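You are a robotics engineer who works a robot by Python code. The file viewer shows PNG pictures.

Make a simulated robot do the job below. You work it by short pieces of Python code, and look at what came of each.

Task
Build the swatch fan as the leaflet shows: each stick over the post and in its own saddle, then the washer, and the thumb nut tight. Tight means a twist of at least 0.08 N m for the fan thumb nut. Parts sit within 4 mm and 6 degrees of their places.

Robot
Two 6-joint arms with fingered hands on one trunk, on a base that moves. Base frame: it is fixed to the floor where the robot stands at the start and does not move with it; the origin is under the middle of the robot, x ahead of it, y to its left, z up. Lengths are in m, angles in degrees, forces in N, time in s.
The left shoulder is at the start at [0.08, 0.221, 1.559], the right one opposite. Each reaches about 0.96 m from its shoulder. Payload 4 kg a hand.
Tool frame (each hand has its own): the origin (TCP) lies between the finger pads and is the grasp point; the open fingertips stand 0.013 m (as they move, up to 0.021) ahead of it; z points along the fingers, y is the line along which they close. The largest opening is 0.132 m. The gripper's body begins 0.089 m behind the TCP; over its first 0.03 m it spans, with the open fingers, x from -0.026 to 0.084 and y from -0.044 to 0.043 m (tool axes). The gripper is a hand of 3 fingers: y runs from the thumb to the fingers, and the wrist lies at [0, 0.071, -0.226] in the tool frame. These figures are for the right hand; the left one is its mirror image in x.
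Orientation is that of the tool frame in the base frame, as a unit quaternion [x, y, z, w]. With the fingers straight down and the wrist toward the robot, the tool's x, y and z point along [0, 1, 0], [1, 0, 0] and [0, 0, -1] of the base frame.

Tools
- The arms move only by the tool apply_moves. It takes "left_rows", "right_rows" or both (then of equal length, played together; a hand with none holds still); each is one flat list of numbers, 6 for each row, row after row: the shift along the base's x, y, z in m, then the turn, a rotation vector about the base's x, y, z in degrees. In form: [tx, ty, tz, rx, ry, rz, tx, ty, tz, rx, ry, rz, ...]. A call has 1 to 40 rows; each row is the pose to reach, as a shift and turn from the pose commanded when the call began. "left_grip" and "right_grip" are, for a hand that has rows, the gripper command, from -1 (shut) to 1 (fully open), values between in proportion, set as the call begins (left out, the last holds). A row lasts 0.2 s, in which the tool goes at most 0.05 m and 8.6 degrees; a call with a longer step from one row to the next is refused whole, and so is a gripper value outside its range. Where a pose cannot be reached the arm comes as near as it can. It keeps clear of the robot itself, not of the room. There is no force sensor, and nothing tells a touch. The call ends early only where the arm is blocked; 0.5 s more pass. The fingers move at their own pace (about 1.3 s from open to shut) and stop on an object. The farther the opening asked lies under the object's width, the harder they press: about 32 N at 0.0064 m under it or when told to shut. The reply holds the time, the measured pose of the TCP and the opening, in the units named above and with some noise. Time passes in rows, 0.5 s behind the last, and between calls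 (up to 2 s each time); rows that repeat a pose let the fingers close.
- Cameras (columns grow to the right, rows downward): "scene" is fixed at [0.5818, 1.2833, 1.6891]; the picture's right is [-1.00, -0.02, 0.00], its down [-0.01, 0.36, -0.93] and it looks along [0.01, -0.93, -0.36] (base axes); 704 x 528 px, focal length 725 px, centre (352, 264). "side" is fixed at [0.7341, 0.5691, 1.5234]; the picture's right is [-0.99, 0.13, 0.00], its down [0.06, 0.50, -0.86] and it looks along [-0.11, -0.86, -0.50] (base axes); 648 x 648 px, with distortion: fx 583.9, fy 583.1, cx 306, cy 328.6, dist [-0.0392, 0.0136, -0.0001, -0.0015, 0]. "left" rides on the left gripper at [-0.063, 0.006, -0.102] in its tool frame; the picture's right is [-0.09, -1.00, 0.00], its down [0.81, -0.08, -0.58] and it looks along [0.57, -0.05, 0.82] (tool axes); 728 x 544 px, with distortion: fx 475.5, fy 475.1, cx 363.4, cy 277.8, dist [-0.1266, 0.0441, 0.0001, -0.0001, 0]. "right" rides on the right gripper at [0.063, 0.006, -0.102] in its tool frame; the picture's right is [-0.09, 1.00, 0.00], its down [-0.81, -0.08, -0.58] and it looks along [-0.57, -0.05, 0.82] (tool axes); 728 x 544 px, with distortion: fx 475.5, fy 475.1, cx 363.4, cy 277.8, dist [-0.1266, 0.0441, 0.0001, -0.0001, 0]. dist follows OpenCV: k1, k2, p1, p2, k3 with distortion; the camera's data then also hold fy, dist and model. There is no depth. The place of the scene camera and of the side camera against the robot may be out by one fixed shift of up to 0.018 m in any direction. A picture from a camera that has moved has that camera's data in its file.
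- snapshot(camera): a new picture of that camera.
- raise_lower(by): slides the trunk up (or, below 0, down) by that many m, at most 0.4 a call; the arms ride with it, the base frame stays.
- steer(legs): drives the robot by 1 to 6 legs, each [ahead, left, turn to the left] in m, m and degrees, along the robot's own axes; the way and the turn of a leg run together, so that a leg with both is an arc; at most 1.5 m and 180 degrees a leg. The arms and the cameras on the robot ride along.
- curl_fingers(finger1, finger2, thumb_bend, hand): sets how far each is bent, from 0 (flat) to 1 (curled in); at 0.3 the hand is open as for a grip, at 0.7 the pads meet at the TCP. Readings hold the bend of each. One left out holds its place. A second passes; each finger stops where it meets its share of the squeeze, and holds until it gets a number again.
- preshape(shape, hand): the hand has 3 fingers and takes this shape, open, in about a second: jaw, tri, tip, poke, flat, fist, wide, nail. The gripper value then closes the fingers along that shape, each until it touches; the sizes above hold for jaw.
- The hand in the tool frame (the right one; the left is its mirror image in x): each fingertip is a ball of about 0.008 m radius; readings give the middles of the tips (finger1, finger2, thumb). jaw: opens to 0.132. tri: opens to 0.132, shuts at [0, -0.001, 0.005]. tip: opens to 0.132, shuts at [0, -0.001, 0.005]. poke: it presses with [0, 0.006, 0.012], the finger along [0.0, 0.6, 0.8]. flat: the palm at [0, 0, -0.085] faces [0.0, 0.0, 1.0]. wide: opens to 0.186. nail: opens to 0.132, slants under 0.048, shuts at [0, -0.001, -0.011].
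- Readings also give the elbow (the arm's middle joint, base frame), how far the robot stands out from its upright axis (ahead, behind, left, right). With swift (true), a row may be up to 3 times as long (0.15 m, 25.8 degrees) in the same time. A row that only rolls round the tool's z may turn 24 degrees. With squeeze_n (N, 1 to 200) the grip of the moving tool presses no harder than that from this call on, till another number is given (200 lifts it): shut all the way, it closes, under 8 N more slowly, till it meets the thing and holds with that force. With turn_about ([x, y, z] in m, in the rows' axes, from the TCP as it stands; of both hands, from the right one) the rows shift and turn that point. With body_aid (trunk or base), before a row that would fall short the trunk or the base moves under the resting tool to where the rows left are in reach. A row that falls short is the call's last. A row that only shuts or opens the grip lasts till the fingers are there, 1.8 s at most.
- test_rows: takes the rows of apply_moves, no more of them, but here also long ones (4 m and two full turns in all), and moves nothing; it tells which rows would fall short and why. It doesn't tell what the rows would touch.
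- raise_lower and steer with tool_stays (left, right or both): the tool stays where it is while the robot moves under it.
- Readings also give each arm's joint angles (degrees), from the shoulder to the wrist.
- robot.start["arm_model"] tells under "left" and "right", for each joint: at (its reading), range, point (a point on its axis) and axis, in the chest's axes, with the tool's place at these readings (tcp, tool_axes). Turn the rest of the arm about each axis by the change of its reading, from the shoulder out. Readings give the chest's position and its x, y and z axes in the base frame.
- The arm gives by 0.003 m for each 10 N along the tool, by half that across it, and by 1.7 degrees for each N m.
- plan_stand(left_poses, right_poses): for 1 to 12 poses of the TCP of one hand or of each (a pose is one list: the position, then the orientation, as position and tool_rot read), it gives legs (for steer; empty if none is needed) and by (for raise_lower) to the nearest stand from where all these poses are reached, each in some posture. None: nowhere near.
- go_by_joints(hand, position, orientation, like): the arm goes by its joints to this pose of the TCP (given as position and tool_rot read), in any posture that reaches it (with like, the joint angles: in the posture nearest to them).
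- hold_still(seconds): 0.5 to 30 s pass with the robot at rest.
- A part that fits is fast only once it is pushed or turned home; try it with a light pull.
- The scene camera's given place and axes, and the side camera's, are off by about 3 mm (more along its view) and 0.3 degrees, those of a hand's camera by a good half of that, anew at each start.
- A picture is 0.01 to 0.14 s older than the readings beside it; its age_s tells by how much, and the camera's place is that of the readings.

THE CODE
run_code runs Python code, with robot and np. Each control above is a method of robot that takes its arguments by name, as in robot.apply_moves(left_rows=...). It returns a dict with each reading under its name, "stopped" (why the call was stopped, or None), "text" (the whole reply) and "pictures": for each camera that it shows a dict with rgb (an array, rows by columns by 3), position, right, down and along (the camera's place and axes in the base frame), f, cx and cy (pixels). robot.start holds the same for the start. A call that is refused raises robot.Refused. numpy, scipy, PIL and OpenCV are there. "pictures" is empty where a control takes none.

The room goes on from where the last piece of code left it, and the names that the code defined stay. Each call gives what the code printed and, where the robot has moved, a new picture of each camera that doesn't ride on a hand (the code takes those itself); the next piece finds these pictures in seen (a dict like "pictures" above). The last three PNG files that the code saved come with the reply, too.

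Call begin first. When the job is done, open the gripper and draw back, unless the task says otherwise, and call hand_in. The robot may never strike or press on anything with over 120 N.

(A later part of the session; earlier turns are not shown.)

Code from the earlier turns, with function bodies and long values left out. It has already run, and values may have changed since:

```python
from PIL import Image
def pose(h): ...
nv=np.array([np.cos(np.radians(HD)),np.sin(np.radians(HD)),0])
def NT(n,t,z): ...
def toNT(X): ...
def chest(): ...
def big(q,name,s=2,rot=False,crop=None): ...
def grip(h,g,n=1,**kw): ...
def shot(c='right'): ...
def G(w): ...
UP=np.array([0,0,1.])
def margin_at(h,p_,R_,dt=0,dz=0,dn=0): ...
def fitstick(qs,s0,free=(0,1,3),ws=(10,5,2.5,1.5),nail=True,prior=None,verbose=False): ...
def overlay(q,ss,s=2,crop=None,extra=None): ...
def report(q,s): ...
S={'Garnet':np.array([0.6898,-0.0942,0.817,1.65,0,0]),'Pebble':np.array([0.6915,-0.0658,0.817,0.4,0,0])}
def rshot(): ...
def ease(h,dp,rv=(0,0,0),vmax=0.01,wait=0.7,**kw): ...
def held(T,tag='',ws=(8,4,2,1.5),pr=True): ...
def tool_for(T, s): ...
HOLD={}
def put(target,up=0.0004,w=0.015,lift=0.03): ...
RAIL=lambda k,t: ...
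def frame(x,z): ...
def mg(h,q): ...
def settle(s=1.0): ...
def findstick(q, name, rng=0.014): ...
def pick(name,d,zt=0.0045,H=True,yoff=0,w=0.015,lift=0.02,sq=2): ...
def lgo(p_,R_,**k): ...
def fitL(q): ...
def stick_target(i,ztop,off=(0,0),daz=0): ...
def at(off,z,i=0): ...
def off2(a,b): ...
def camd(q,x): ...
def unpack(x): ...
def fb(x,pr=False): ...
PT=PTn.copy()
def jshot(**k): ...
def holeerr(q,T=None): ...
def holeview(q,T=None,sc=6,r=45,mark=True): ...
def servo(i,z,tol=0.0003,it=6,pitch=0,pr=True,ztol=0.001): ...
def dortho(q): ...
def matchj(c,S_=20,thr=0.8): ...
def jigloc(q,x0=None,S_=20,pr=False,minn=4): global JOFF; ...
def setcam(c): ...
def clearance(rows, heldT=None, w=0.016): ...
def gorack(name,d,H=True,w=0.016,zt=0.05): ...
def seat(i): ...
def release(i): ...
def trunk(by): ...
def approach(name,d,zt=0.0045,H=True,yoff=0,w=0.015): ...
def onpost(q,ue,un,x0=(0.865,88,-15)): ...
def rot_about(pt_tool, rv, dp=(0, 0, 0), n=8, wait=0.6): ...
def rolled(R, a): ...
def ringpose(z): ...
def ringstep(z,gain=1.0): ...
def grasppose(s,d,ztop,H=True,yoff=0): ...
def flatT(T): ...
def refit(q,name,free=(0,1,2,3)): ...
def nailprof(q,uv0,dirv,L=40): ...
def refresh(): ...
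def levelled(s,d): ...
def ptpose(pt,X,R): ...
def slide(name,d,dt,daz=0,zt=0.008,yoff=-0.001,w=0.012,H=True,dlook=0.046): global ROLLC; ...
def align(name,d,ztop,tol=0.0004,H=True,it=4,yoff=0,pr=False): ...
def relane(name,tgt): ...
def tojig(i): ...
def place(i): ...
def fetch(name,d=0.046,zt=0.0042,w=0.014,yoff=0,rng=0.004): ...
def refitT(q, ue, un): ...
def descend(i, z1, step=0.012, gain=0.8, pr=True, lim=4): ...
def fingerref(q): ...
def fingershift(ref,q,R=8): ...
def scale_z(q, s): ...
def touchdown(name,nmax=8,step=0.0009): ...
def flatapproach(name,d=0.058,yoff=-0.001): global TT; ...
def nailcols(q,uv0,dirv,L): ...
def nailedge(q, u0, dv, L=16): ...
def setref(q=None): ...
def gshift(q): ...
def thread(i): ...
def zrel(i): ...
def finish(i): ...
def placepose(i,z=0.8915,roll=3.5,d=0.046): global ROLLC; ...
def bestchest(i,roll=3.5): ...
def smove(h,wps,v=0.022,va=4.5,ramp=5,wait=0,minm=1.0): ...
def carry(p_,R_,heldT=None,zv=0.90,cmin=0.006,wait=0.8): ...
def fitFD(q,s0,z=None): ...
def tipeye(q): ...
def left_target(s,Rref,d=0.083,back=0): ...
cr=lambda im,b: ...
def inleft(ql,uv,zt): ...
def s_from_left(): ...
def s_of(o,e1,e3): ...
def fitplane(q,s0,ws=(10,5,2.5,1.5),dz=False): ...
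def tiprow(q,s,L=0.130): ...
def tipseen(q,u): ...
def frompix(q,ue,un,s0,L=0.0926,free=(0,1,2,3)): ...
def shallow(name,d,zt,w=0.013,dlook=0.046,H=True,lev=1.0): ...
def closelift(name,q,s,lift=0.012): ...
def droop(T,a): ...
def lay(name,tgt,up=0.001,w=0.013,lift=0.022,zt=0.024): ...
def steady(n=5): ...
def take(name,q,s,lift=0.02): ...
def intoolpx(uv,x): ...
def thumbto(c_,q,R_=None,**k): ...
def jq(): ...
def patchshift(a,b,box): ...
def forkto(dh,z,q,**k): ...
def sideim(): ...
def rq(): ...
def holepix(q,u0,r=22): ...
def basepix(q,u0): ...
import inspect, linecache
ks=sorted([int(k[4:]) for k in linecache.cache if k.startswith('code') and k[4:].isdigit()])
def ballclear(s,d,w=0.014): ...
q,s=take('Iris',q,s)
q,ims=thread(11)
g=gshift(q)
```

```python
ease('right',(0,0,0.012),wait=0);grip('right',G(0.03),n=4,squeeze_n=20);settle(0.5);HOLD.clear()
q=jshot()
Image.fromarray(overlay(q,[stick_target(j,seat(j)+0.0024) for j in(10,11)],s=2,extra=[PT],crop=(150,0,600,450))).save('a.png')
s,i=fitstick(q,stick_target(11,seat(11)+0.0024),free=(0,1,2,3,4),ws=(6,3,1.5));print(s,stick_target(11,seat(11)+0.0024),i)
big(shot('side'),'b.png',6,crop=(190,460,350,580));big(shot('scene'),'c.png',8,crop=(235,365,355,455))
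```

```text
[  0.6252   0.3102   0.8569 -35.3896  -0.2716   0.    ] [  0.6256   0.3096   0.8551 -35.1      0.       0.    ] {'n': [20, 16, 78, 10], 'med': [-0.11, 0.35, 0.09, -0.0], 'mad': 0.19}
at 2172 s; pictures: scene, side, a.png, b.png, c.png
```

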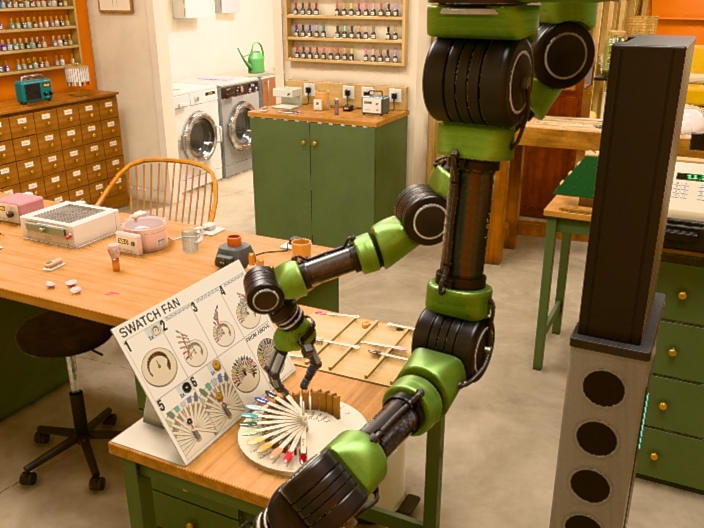

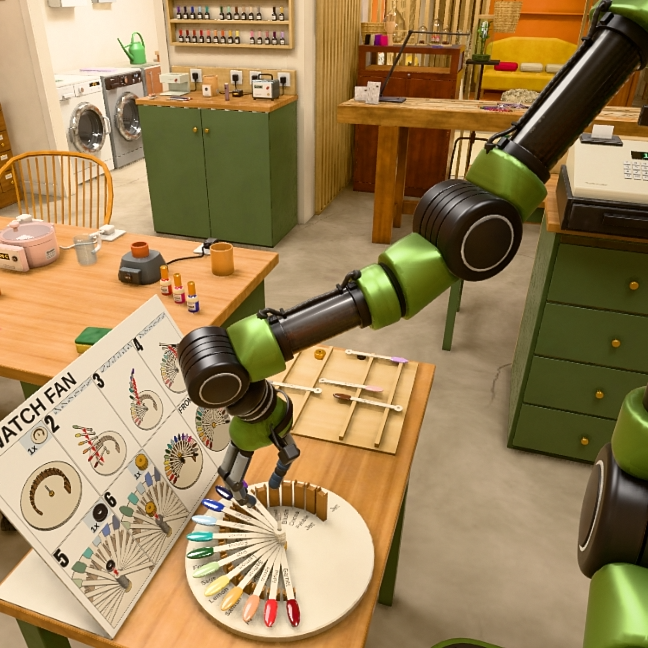

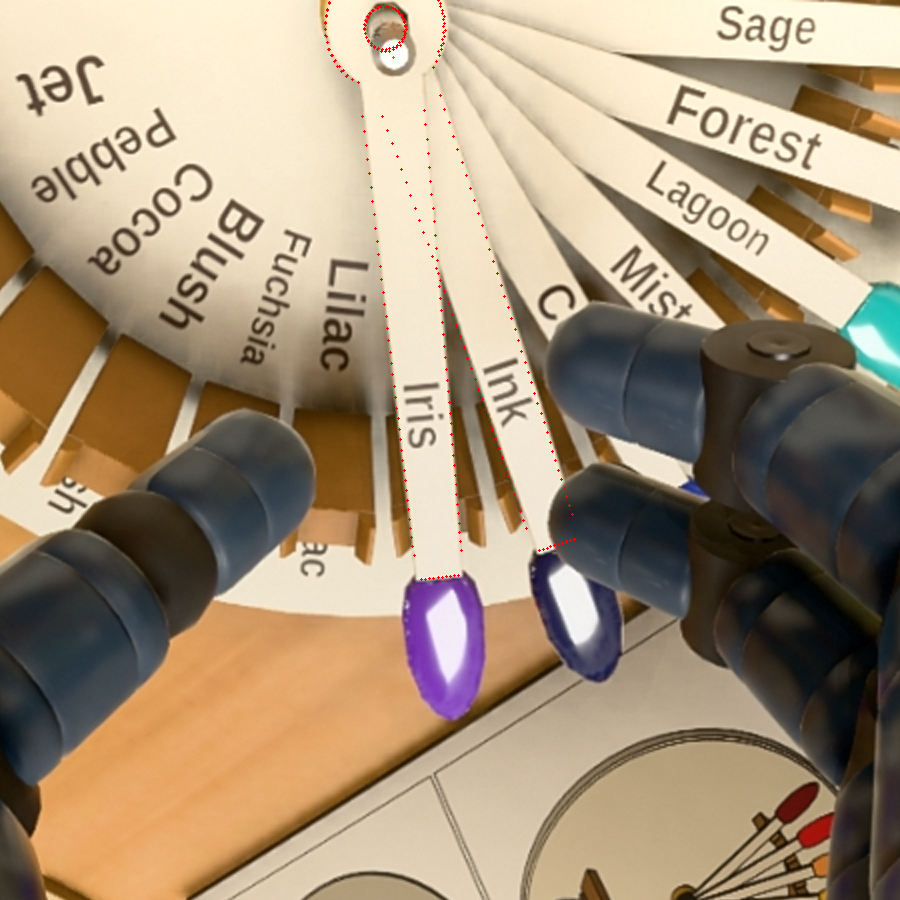

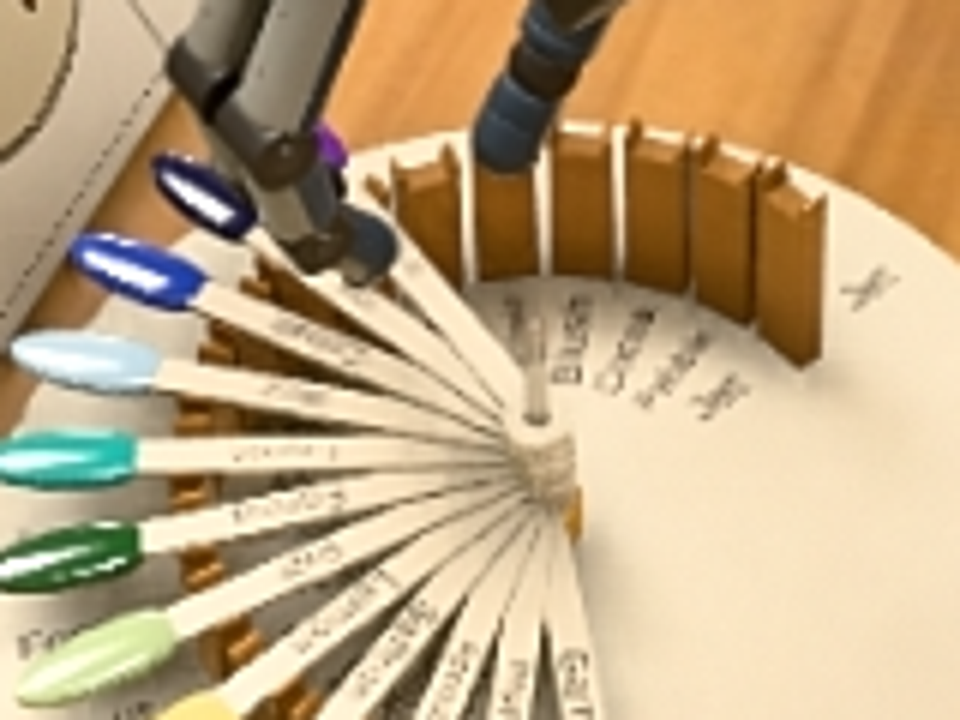

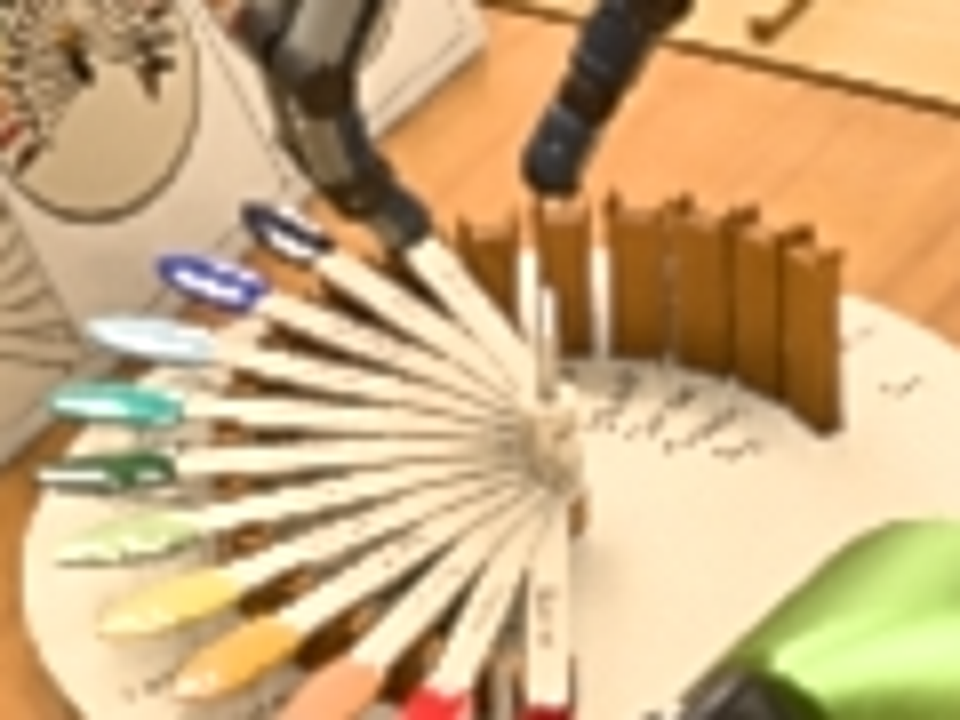

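```python
ease('right',(0,0,0.02),vmax=0.02,wait=0.3);grip('right',G(0.016),n=2,squeeze_n=20)
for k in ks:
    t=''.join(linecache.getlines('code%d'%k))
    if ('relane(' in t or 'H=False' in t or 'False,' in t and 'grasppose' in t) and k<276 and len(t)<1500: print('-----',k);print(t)
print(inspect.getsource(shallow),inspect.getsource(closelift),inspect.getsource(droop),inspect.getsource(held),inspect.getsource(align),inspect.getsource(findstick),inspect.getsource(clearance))
```

```text
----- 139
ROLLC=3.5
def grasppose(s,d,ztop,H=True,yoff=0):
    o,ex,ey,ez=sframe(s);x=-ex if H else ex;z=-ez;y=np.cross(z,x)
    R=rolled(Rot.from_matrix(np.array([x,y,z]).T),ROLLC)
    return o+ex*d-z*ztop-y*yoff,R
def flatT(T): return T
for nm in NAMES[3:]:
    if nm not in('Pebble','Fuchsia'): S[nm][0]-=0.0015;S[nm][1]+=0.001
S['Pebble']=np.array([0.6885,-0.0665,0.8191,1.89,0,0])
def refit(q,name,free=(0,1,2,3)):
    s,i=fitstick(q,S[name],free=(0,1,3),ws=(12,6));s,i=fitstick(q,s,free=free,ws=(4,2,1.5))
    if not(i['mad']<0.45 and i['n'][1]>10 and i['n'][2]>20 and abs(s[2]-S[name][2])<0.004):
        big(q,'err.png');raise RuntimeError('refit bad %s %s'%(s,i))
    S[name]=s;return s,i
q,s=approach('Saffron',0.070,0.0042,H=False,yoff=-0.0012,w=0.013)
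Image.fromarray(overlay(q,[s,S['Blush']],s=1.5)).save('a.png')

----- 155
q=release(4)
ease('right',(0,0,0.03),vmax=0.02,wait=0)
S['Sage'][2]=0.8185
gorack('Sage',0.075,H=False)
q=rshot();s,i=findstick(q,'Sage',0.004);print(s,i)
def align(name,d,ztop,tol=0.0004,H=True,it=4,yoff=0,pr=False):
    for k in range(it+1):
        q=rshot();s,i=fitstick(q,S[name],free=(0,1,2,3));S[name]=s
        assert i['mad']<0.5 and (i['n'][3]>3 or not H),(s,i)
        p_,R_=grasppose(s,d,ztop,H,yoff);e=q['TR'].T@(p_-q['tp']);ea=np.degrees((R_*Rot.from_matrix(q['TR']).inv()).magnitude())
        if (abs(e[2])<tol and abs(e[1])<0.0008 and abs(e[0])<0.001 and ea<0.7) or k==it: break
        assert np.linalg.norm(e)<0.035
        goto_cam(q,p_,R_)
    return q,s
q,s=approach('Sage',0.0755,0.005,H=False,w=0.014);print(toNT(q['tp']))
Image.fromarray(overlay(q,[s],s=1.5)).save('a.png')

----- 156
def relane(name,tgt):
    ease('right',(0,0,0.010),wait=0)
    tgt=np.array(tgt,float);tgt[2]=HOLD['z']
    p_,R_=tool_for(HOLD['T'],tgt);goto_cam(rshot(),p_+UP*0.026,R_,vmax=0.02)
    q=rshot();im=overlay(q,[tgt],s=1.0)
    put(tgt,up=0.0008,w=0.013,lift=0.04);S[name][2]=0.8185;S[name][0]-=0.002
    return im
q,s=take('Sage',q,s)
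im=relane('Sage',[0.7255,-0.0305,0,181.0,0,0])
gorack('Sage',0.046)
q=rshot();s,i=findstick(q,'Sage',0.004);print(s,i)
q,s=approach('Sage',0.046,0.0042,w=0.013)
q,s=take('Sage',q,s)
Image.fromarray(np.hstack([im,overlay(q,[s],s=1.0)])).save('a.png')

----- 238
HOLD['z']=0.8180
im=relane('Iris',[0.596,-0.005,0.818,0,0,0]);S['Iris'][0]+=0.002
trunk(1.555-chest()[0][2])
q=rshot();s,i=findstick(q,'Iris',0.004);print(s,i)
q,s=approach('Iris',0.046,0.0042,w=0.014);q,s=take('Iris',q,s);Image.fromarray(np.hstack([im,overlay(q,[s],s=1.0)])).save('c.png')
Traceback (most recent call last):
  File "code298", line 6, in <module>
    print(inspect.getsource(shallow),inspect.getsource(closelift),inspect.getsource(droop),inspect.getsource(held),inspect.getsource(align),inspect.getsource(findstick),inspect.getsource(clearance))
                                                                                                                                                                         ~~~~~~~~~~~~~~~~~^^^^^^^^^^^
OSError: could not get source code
at 2176 s; pictures: scene, side
```

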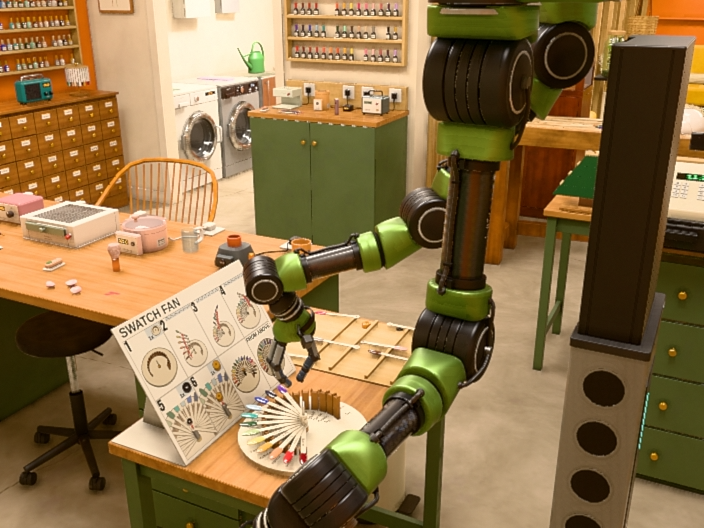

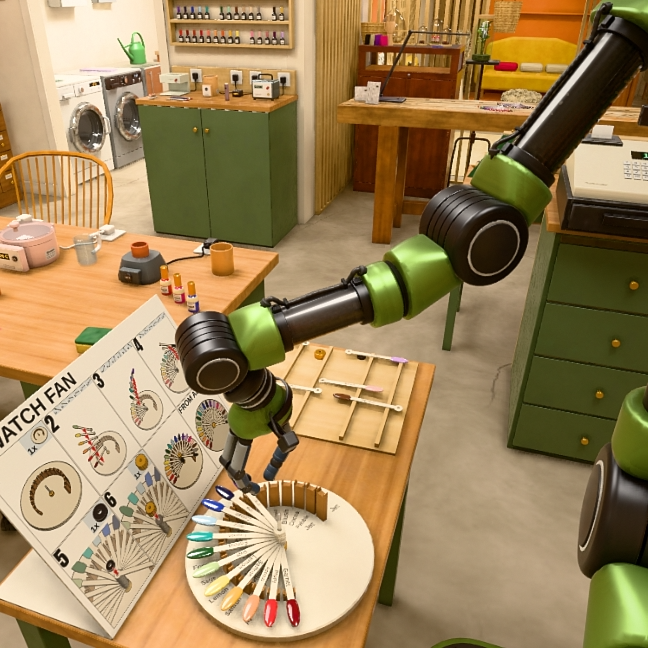

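```python
cz=chest()[0][2];print(cz)
def mg(s,d,H,zt=0.0042,hs=(1.44,1.47,1.50,1.53,1.556,1.565,1.58)):
    p_,R_=grasppose(np.array(s,float),d,zt,H);return [round(float(margin_at('right',p_,R_,dz=h-chest()[0][2])[0])) for h in hs]
print('Lilac rev',mg(S['Lilac'],0.074,False),mg(S['Lilac'],0.074,False,0.05))
for ln in([0.7245,-0.160,0.818,181,0,0],[0.7235,-0.015,0.818,181,0,0]):
    print(ln,mg(ln,0.074,False),mg(ln,0.046,True),mg(ln,0.046,True,0.09))
print([ (k,round(RAIL(k,-0.228),4),round(RAIL(k,-0.16),4)) for k in(1,2,3,4)])
for i in range(12,18): print(i,bestchest(i))
```

```text
1.5582
Lilac rev [38, 42, 47, 51, 55, 55, 51] [32, 36, 40, 44, 48, 49, 52]
[0.7245, -0.16, 0.818, 181, 0, 0] [32, 36, 40, 45, 49, 48, 43] [9, 13, 18, 24, 29, 25, 15] [-3, 1, 5, 9, 13, 15, 17]
[0.7235, -0.015, 0.818, 181, 0, 0] [19, 23, 28, 32, 36, 38, 40] [17, 21, 25, 30, 34, 36, 37] [5, 9, 13, 17, 21, 22, 24]
[(1, 0.5545, 0.5527), (2, 0.6188, 0.617), (3, 0.713, 0.7112), (4, 0.7765, 0.7747)]
12 (np.float64(3.2759598640788425), np.float64(1.5649999999999988))
13 (np.float64(5.052962249762572), np.float64(1.5799999999999985))
14 (np.float64(4.622434108591364), np.float64(1.5799999999999985))
15 (np.float64(6.19930602403457), np.float64(1.5799999999999985))
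16 (np.float64(9.803435263920107), np.float64(1.5799999999999985))
17 (np.float64(15.266665198490088), np.float64(1.5799999999999985))
at 2176 s; pictures: none, as the robot has not moved
```

```python
S['Lilac'][2]=0.8185
gorack('Lilac',0.074,H=False)
trunk(1.565-chest()[0][2])
q=rshot();s,i=findstick(q,'Lilac',0.005);print(s,i)
q,s=approach('Lilac',0.074,0.0042,H=False,w=0.014);print(toNT(q['tp']))
Image.fromarray(overlay(q,[s],s=1.5)).save('a.png')
```

```text
carry z 0.910 turn 36 tilt 12 clear (0.007, 5) margin 4.0
chest [0.1773 0.2204 1.5622] [ 0.5931 -0.2292  0.8692] [  27.     1.     0.    80.2  -34.9  -66.1 -107.9]
[  0.6687  -0.2274   0.8195 181.634    0.       0.    ] {'n': [33, 32, 78, 0], 'med': [0.14, 0.07, -0.05, None], 'mad': 0.12}
hole in tool mm [-73.4  -1.3  17.6] mid y,z [-1.24 17.74] yaw 179.97 pitch -0.15
aligned [  0.6706  -0.2265   0.8177 181.6867   0.    ] hole in tool mm [-74.7  -0.2   4.5] mid y,z [-0.15  4.55] yaw 179.95 pitch -0.02
[ 0.596  -0.2288  0.8222]
at 2190 s; pictures: scene, side, a.png
```

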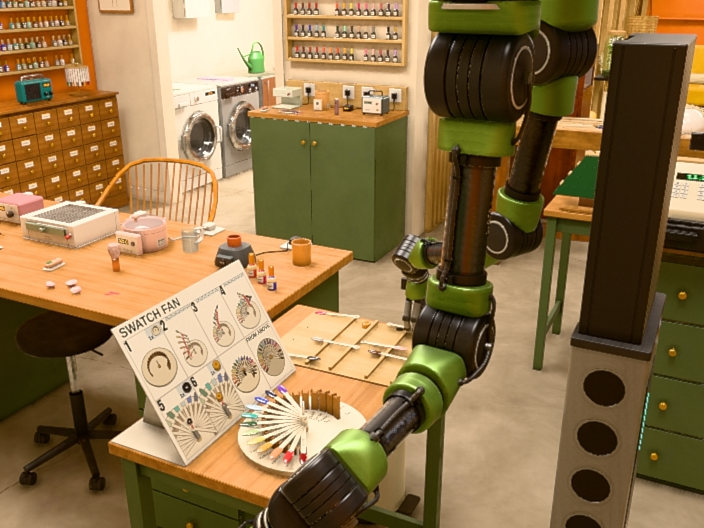

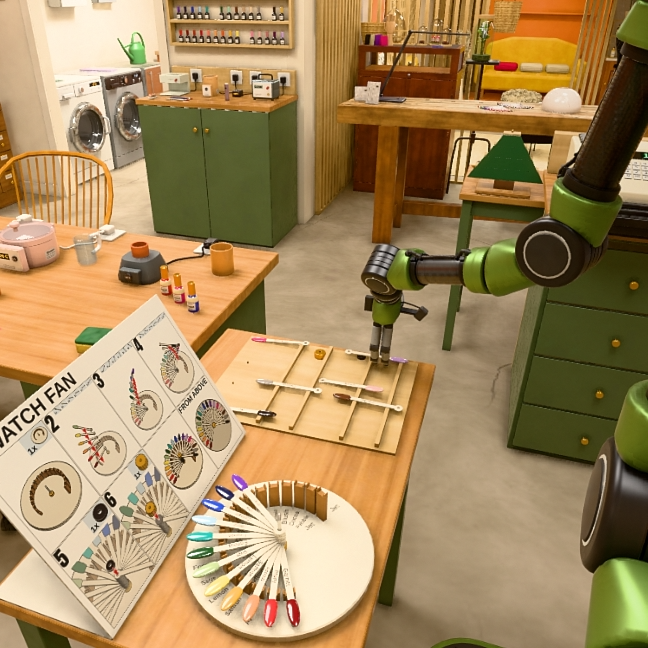

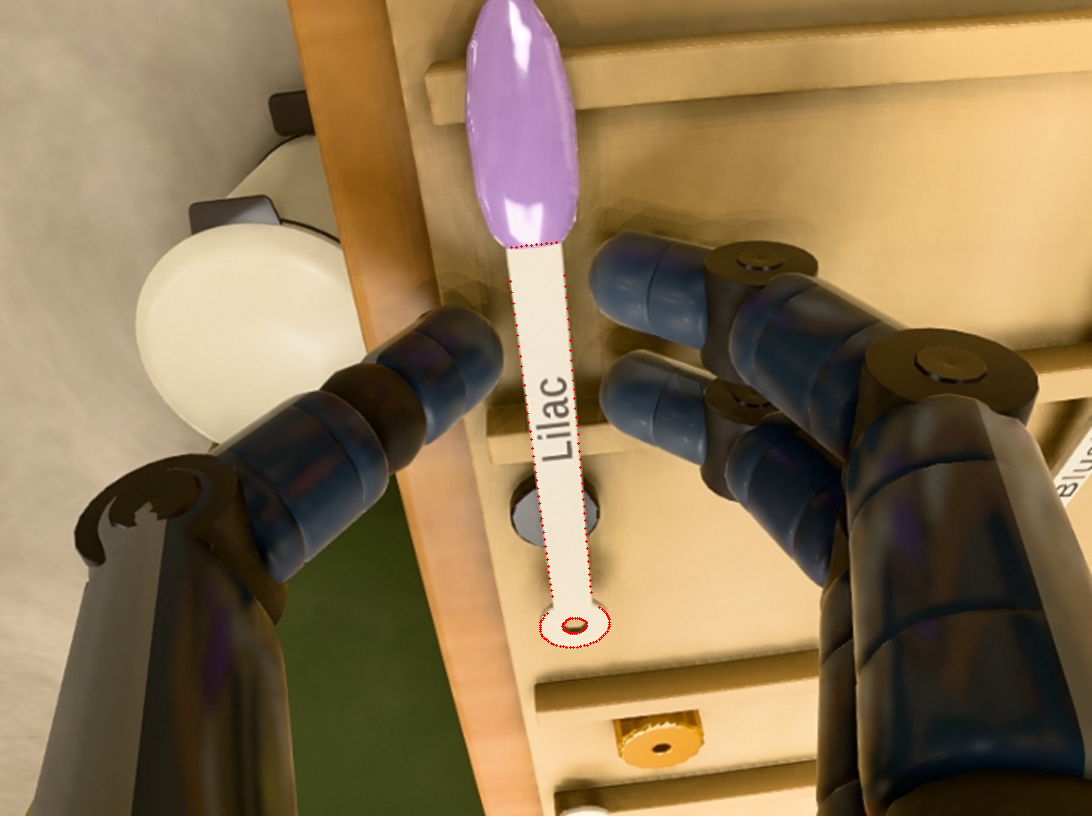

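```python
ease('right',-nv*0.0012,wait=0.5);q=rshot();s,i=fitstick(q,S['Lilac'],free=(0,1,2,3));report(q,s)
q,s=take('Lilac',q,s,lift=0.012);Image.fromarray(overlay(q,[s],s=1.3)).save('a.png')
```

```text
hole in tool mm [-75.6   0.5   4.3] mid y,z [0.51 4.15] yaw 179.99 pitch 0.1
closed mad0.14 t 2192.9 w 0.0078 hole [-75.8  -3.2   3.7] mid [0.1 3.7] yaw 177.5 pitch 0.0 roll -3.3 [ 11.9  10.7 -13.2]
hole in tool mm [-75.8  -3.2   3.7] mid y,z [0.11 3.73] yaw 177.52 pitch -0.04
steady mad0.12 t 2194.8 w 0.0078 hole [-75.7  -3.1   3.1] mid [0.1 3.9] yaw 177.6 pitch -0.6 roll -3.2 [ 11.9  10.7 -13.2]
steady mad0.13 t 2196.8 w 0.0078 hole [-75.5  -3.1   2.9] mid [0.1 3.7] yaw 177.6 pitch -0.6 roll -3.2 [ 11.9  10.7 -13.2]
steady mad0.12 t 2198.8 w 0.0078 hole [-75.7  -3.1   3.1] mid [0.1 3.9] yaw 177.6 pitch -0.6 roll -3.2 [ 11.9  10.7 -13.2]
steady mad0.13 t 2200.8 w 0.0079 hole [-75.9  -1.7   4.7] mid [-0.   3.3] yaw 178.7 pitch 1.0 roll -2.6 [ 10.6  10.7 -13.2]
steady mad0.13 t 2202.8 w 0.0079 hole [-76.   -1.7   4.8] mid [-0.   3.4] yaw 178.7 pitch 1.0 roll -2.5 [ 10.6  10.7 -13.2]
steady mad0.13 t 2204.6 w 0.0079 hole [-76.   -1.7   4.7] mid [-0.1  3.8] yaw 178.7 pitch 0.7 roll -2.6 [ 10.6  10.7 -13.2]
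steady mad0.13 t 2206.6 w 0.0079 hole [-76.   -1.7   4.7] mid [-0.   3.8] yaw 178.7 pitch 0.7 roll -2.5 [ 10.6  10.7 -13.2]
now    mad0.14 t 2206.6 w 0.0079 hole [-76.   -1.7   4.8] mid [-0.1  3.9] yaw 178.7 pitch 0.7 roll -2.5 [ 10.6  10.7 -13.2]
hole in tool mm [-76.   -1.7   4.8] mid y,z [-0.06  3.95] yaw 178.75 pitch 0.61
at 2207 s; pictures: scene, side, a.png
```

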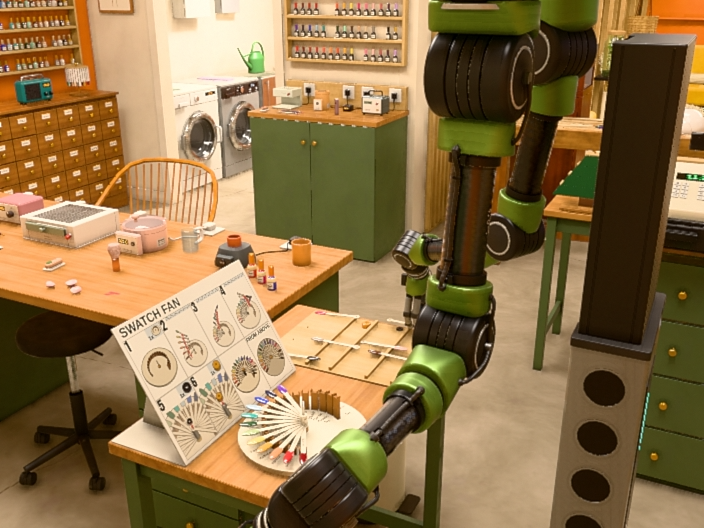

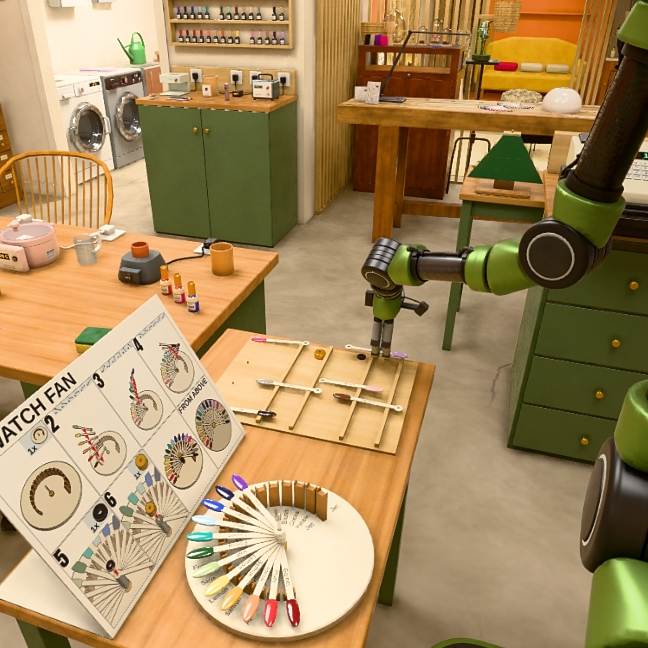

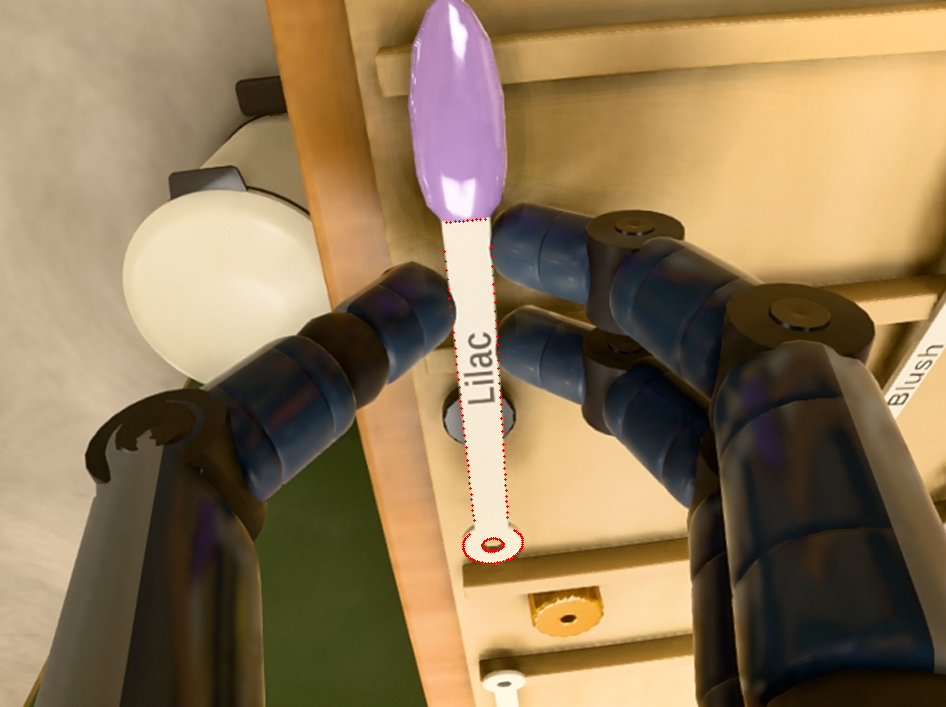

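```python
tgt=np.array([0.7245,-0.160,HOLD['z'],181,0,0]);p_,R_=tool_for(HOLD['T'],tgt);p0,R0=pose('right');a=toNT(p0)
smove('right',[(NT(a[0]+0.005,-0.185,a[2]+0.005),R0),(p_+UP*0.017,R_)],v=0.016,wait=0.5)
q=rshot();print(gshift(q));im=overlay(q,[tgt],s=1.0)
put(tgt,up=0.0008,w=0.013,lift=0.04);S['Lilac'][2]=0.8185;S['Lilac'][0]-=0.002
Image.fromarray(np.hstack([im,rshot()['rgb']])).save('a.png')
```

```text
[-0.8336  1.125   0.8571]
over   mad0.16 t 2212.0 w 0.0076 hole [-76.5  -2.5   4.3] mid [0.1 4.4] yaw 178.1 pitch -0.1 roll -3.5 [ 12.8  11.2 -13.2]
put Lilac [  0.7252  -0.16     0.8169 180.3084   0.       0.    ] {'n': [32, 32, 78, 0], 'med': [0.09, 0.05, -0.05, None], 'mad': 0.12}
at 2218 s; pictures: scene, side, a.png
```

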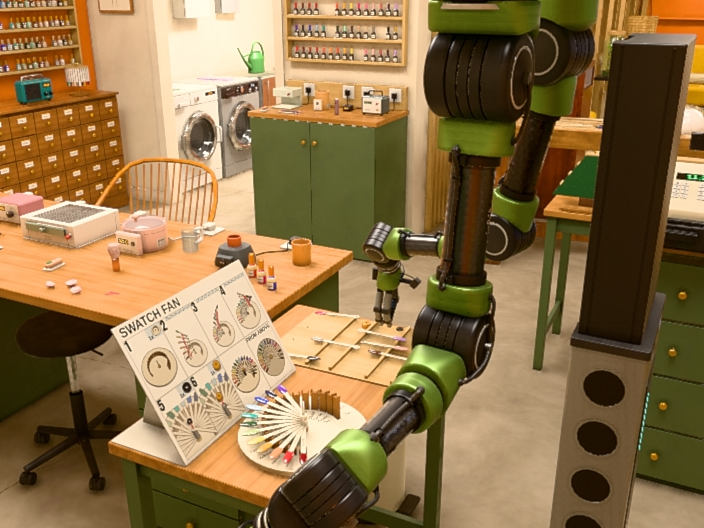

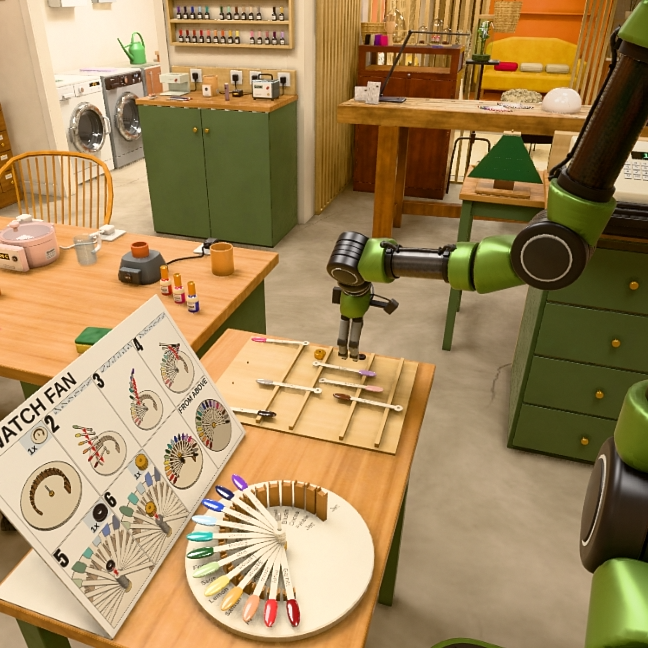

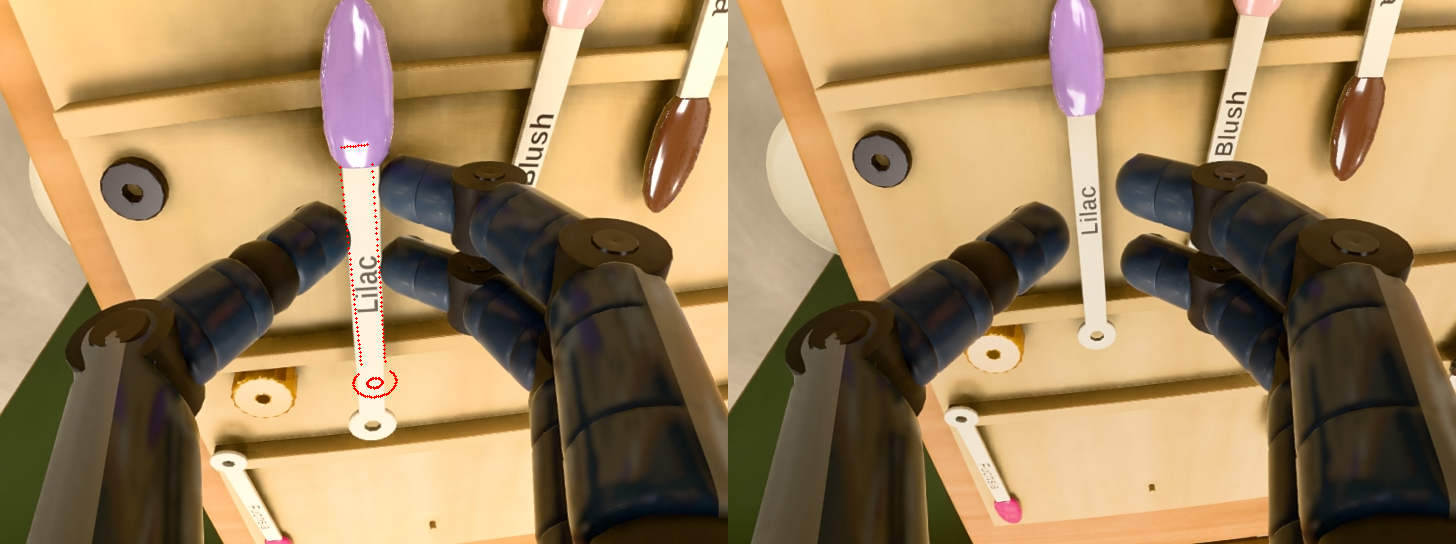

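```python
q,s=fetch('Lilac',0.046,w=0.013)
```

```text
carry z 0.900 turn -181 tilt 16 clear (0.0417, 52) margin 6.3
[  0.7224  -0.1597   0.8178 180.4293   0.       0.    ] {'n': [22, 32, 78, 10], 'med': [-0.55, 0.08, -0.07, 0.18], 'mad': 0.14}
hole in tool mm [45.5 -0.9 18. ] mid y,z [-1.1  17.79] yaw -0.26 pitch 0.31
aligned [  0.7227  -0.1592   0.8185 180.3848   0.    ] hole in tool mm [46.7 -0.3  4. ] mid y,z [-0.13  4.24] yaw 0.19 pitch -0.27
closed mad0.17 t 2234.3 w 0.0063 hole [46.9  0.4  2.4] mid [0.1 3.3] yaw -0.3 pitch -1.1 roll -3.0 [ 10.9  11.7 -12.2]
hole in tool mm [46.7  0.3  3.9] mid y,z [0.06 4.12] yaw -0.28 pitch -0.24
steady mad0.16 t 2236.2 w 0.0063 hole [46.9  0.4  2.1] mid [0.1 3.3] yaw -0.3 pitch -1.4 roll -2.9 [ 10.9  11.7 -12.2]
steady mad0.17 t 2238.2 w 0.0063 hole [46.9  0.4  2.1] mid [0.1 3.3] yaw -0.3 pitch -1.4 roll -2.9 [ 10.9  11.7 -12.2]
steady mad0.17 t 2240.4 w 0.0063 hole [46.9  0.4  2.1] mid [0.1 3.2] yaw -0.3 pitch -1.5 roll -2.7 [ 10.9  11.7 -12.2]
steady mad0.18 t 2242.4 w 0.0063 hole [46.9  0.4  2.1] mid [0.1 3.2] yaw -0.3 pitch -1.4 roll -2.7 [ 10.9  11.7 -12.2]
now    mad0.19 t 2242.4 w 0.0063 hole [46.9  0.4  2.1] mid [0.1 3.3] yaw -0.3 pitch -1.4 roll -2.9 [ 10.9  11.7 -12.2]
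hole in tool mm [46.7  0.3  3.6] mid y,z [0.05 4.07] yaw -0.27 pitch -0.55
at 2242 s; pictures: scene, side, c.png
```

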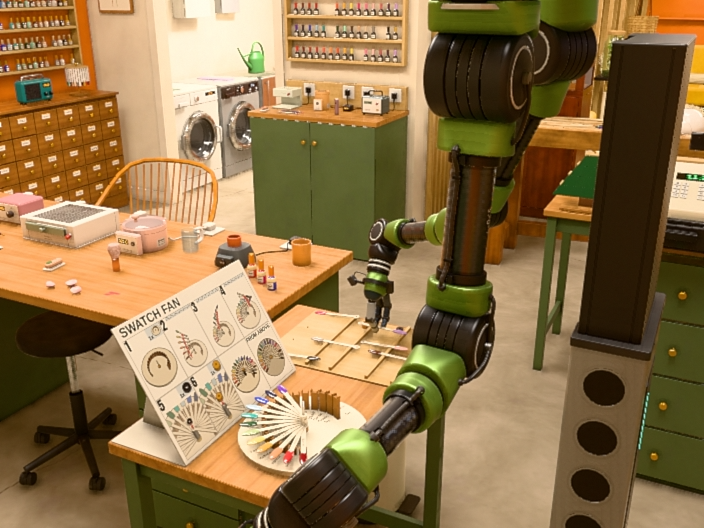

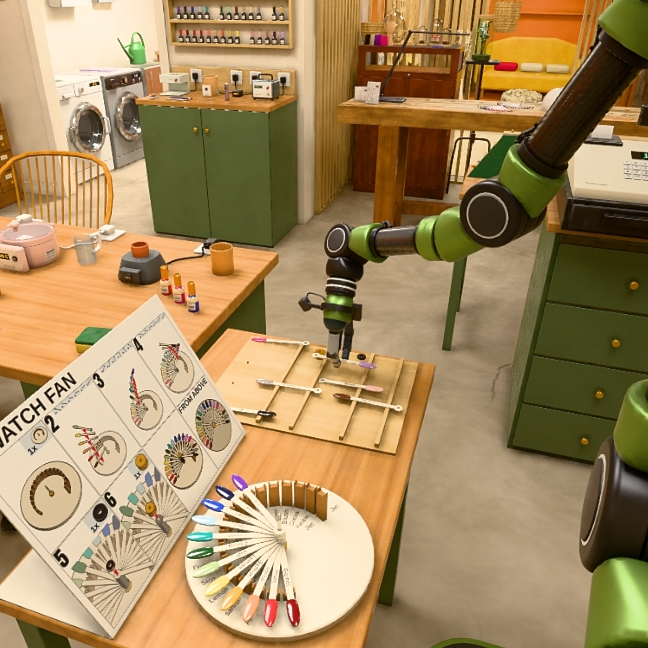

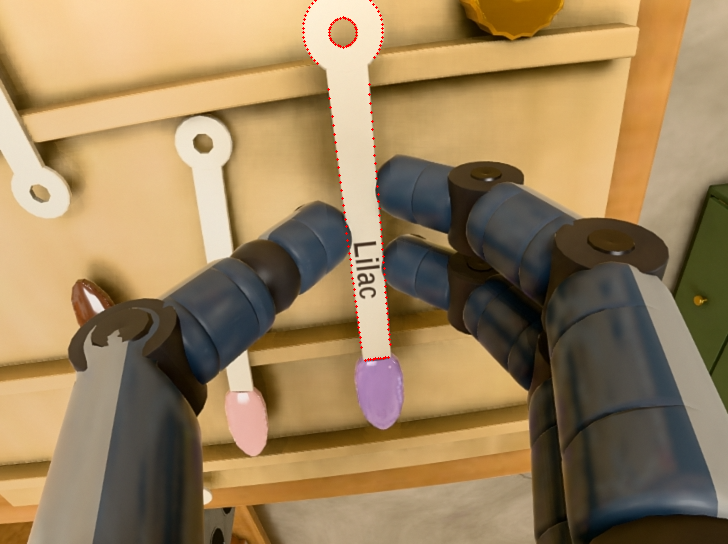

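```python
q=tojig(12)
Image.fromarray(overlay(q,[],s=1.3,extra=[PT])).save('a.png');Image.fromarray(holeview(q,sc=5)).save('b.png')
```

```text
carry z 0.920 turn 130 tilt 18 clear (0.007, 40) margin 3.1
grip shift [ 0.06 -0.5   1.  ]
   err mm [-2.88  0.28] z 0.9044 daz 0.3 pitch -0.3 n 8
   err mm [-0.2  -0.67] z 0.8914 daz 0.2 pitch -0.3 n 8
   err mm [0.18 0.14] z 0.8915 daz 0.3 pitch -0.3 n 8
at 2257 s; pictures: scene, side, a.png, b.png
```

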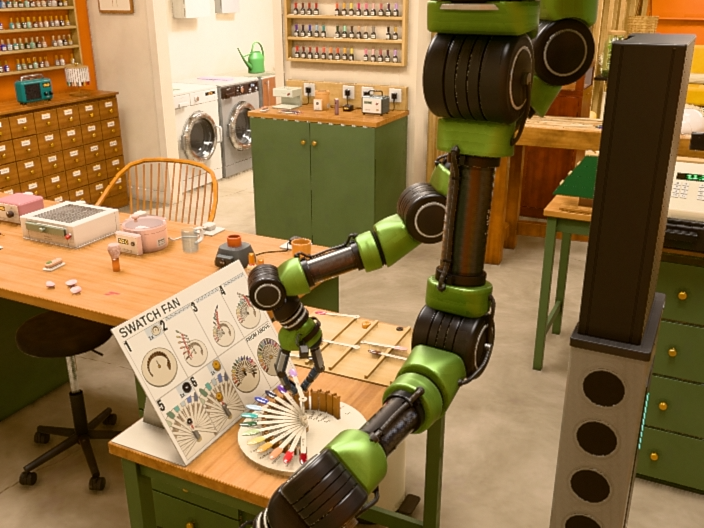

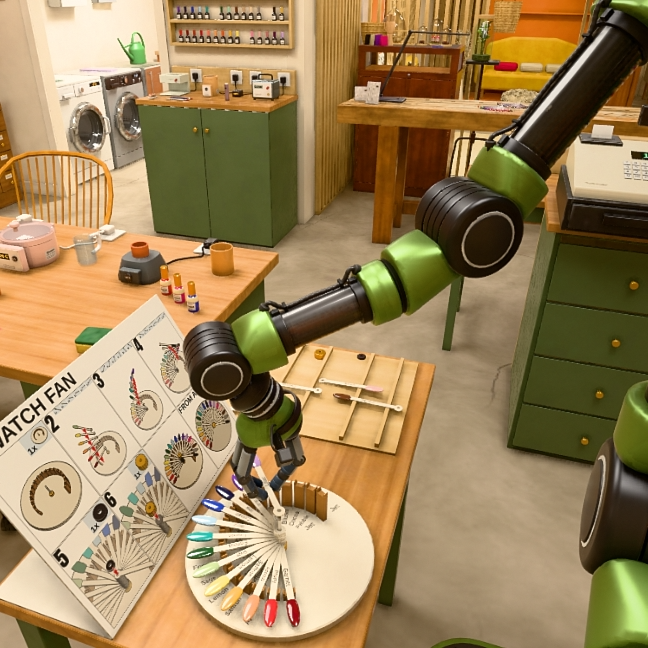

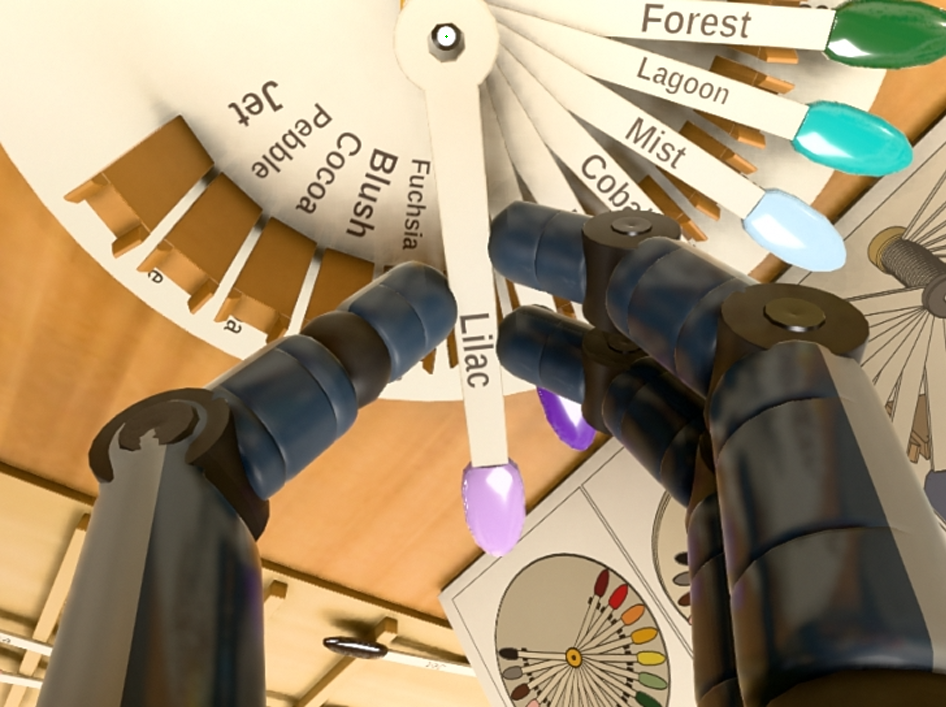

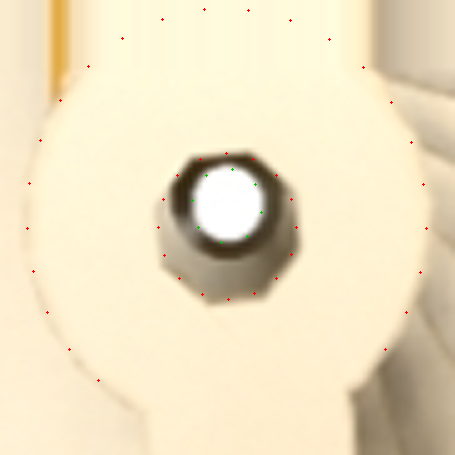

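```python
def thread(i):
    q,ims=descend(i,0.881,step=0.0053,gain=0.6,lim=4)
    if zrel(i)<0.880: q,ims2=descend(i,zrel(i),step=0.007,gain=0.7,lim=5);ims=ims+ims2[1:]
    return q,ims
q,ims=thread(12);g=gshift(q);Image.fromarray(np.hstack(ims[:5])).save('a.png')
assert abs(g[0])<2.0,g
q=release(12);ease('right',(0,0,0.015),vmax=0.02,wait=0)
```

```text
z 0.8861 (-0.1) err [-0.41  0.9 ] daz 0.3 shift [-1.4 -3.5  1. ] n 8
   z 0.8815 (0.5) err [0.49 0.35] daz 0.3 shift [-17.9  -1.5   0.1] n 8
Traceback (most recent call last):
  File "code305", line 6, in <module>
    q,ims=thread(12);g=gshift(q);Image.fromarray(np.hstack(ims[:5])).save('a.png')
          ~~~~~~^^^^
  File "code305", line 3, in thread
    q,ims=descend(i,0.881,step=0.0053,gain=0.6,lim=4)
          ~~~~~~~^^^^^^^^^^^^^^^^^^^^^^^^^^^^^^^^^^^^
  File "code160", line 13, in descend
    if np.abs(g[:2]).max()>lim: big(q,'err.png',1.5);raise RuntimeError('stick moved in grip')
                                                     ^^^^^^^^^^^^^^^^^^^^^^^^^^^^^^^^^^^^^^^^^
RuntimeError: stick moved in grip
at 2261 s; pictures: scene, side, err.png
```

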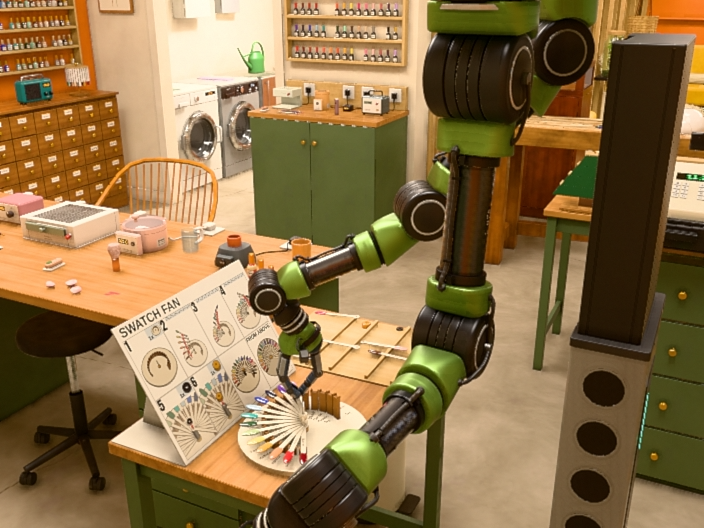

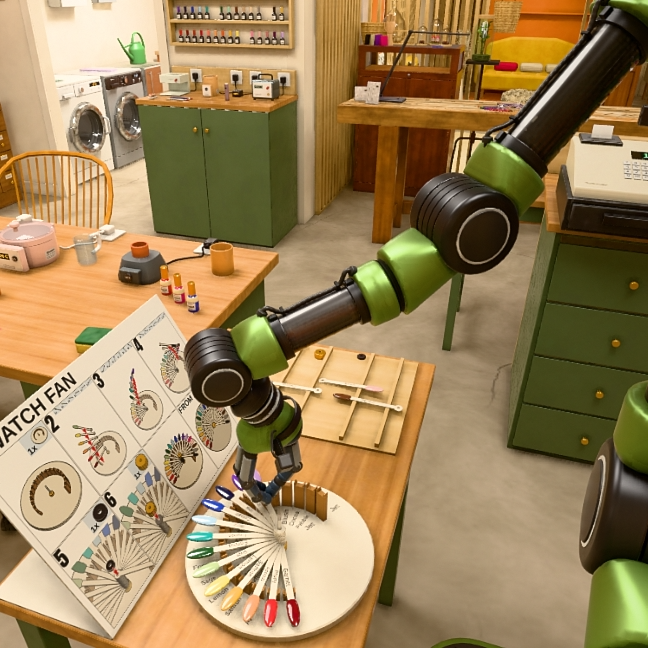

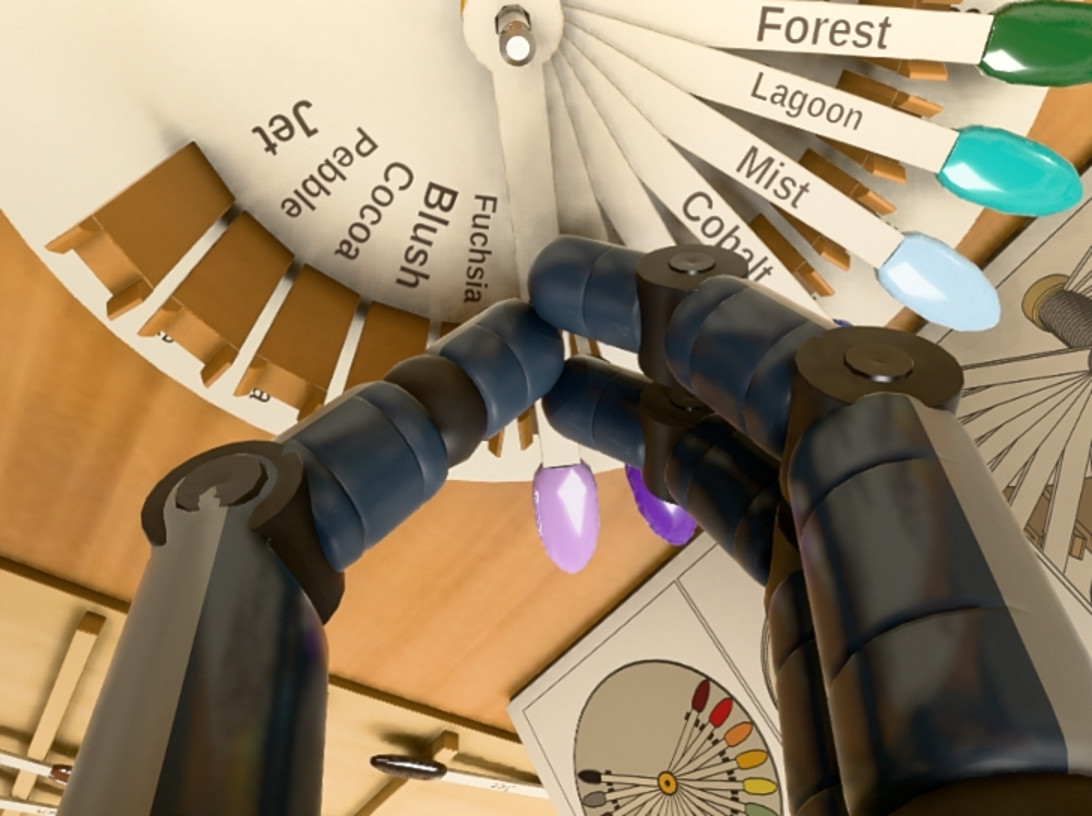

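```python
def seatcheck(i,lift=0.012):
    ease('right',(0,0,lift),wait=0);grip('right',G(0.03),n=4,squeeze_n=20);settle(0.5);HOLD.clear()
    q=jq()
    Image.fromarray(overlay(q,[stick_target(j,seat(j)+0.0024) for j in(i-1,i)],s=2,extra=[PT],crop=(150,0,600,450))).save('a.png')
    for j in(i-1,i):
        s,inf=fitstick(q,stick_target(j,seat(j)+0.0024),free=(0,1,2,3,4),ws=(6,3,1.5));print(j,s.round(4),stick_target(j,seat(j)+0.0024)[:4],inf,q.get('jn'))
    return q
q=seatcheck(12)
ease('right',(0,0,0.018),vmax=0.02,wait=0.3);grip('right',G(0.016),n=2,squeeze_n=20)
big(shot('side'),'b.png',6,crop=(190,460,350,580))
```

```text
11 [  0.6255   0.3098   0.8571 -35.2251  -0.7358   0.    ] [  0.6256   0.3096   0.8551 -35.1   ] {'n': [19, 15, 60, 5], 'med': [-0.02, 0.76, -0.01, -0.02], 'mad': 0.19} 8
12 [  0.6253   0.31     0.8586 -48.3639  -0.0394   0.    ] [  0.6256   0.3096   0.8575 -49.1   ] {'n': [20, 15, 78, 10], 'med': [-0.03, 0.65, 0.02, -0.05], 'mad': 0.19} 8
at 2268 s; pictures: scene, side, a.png, b.png
```

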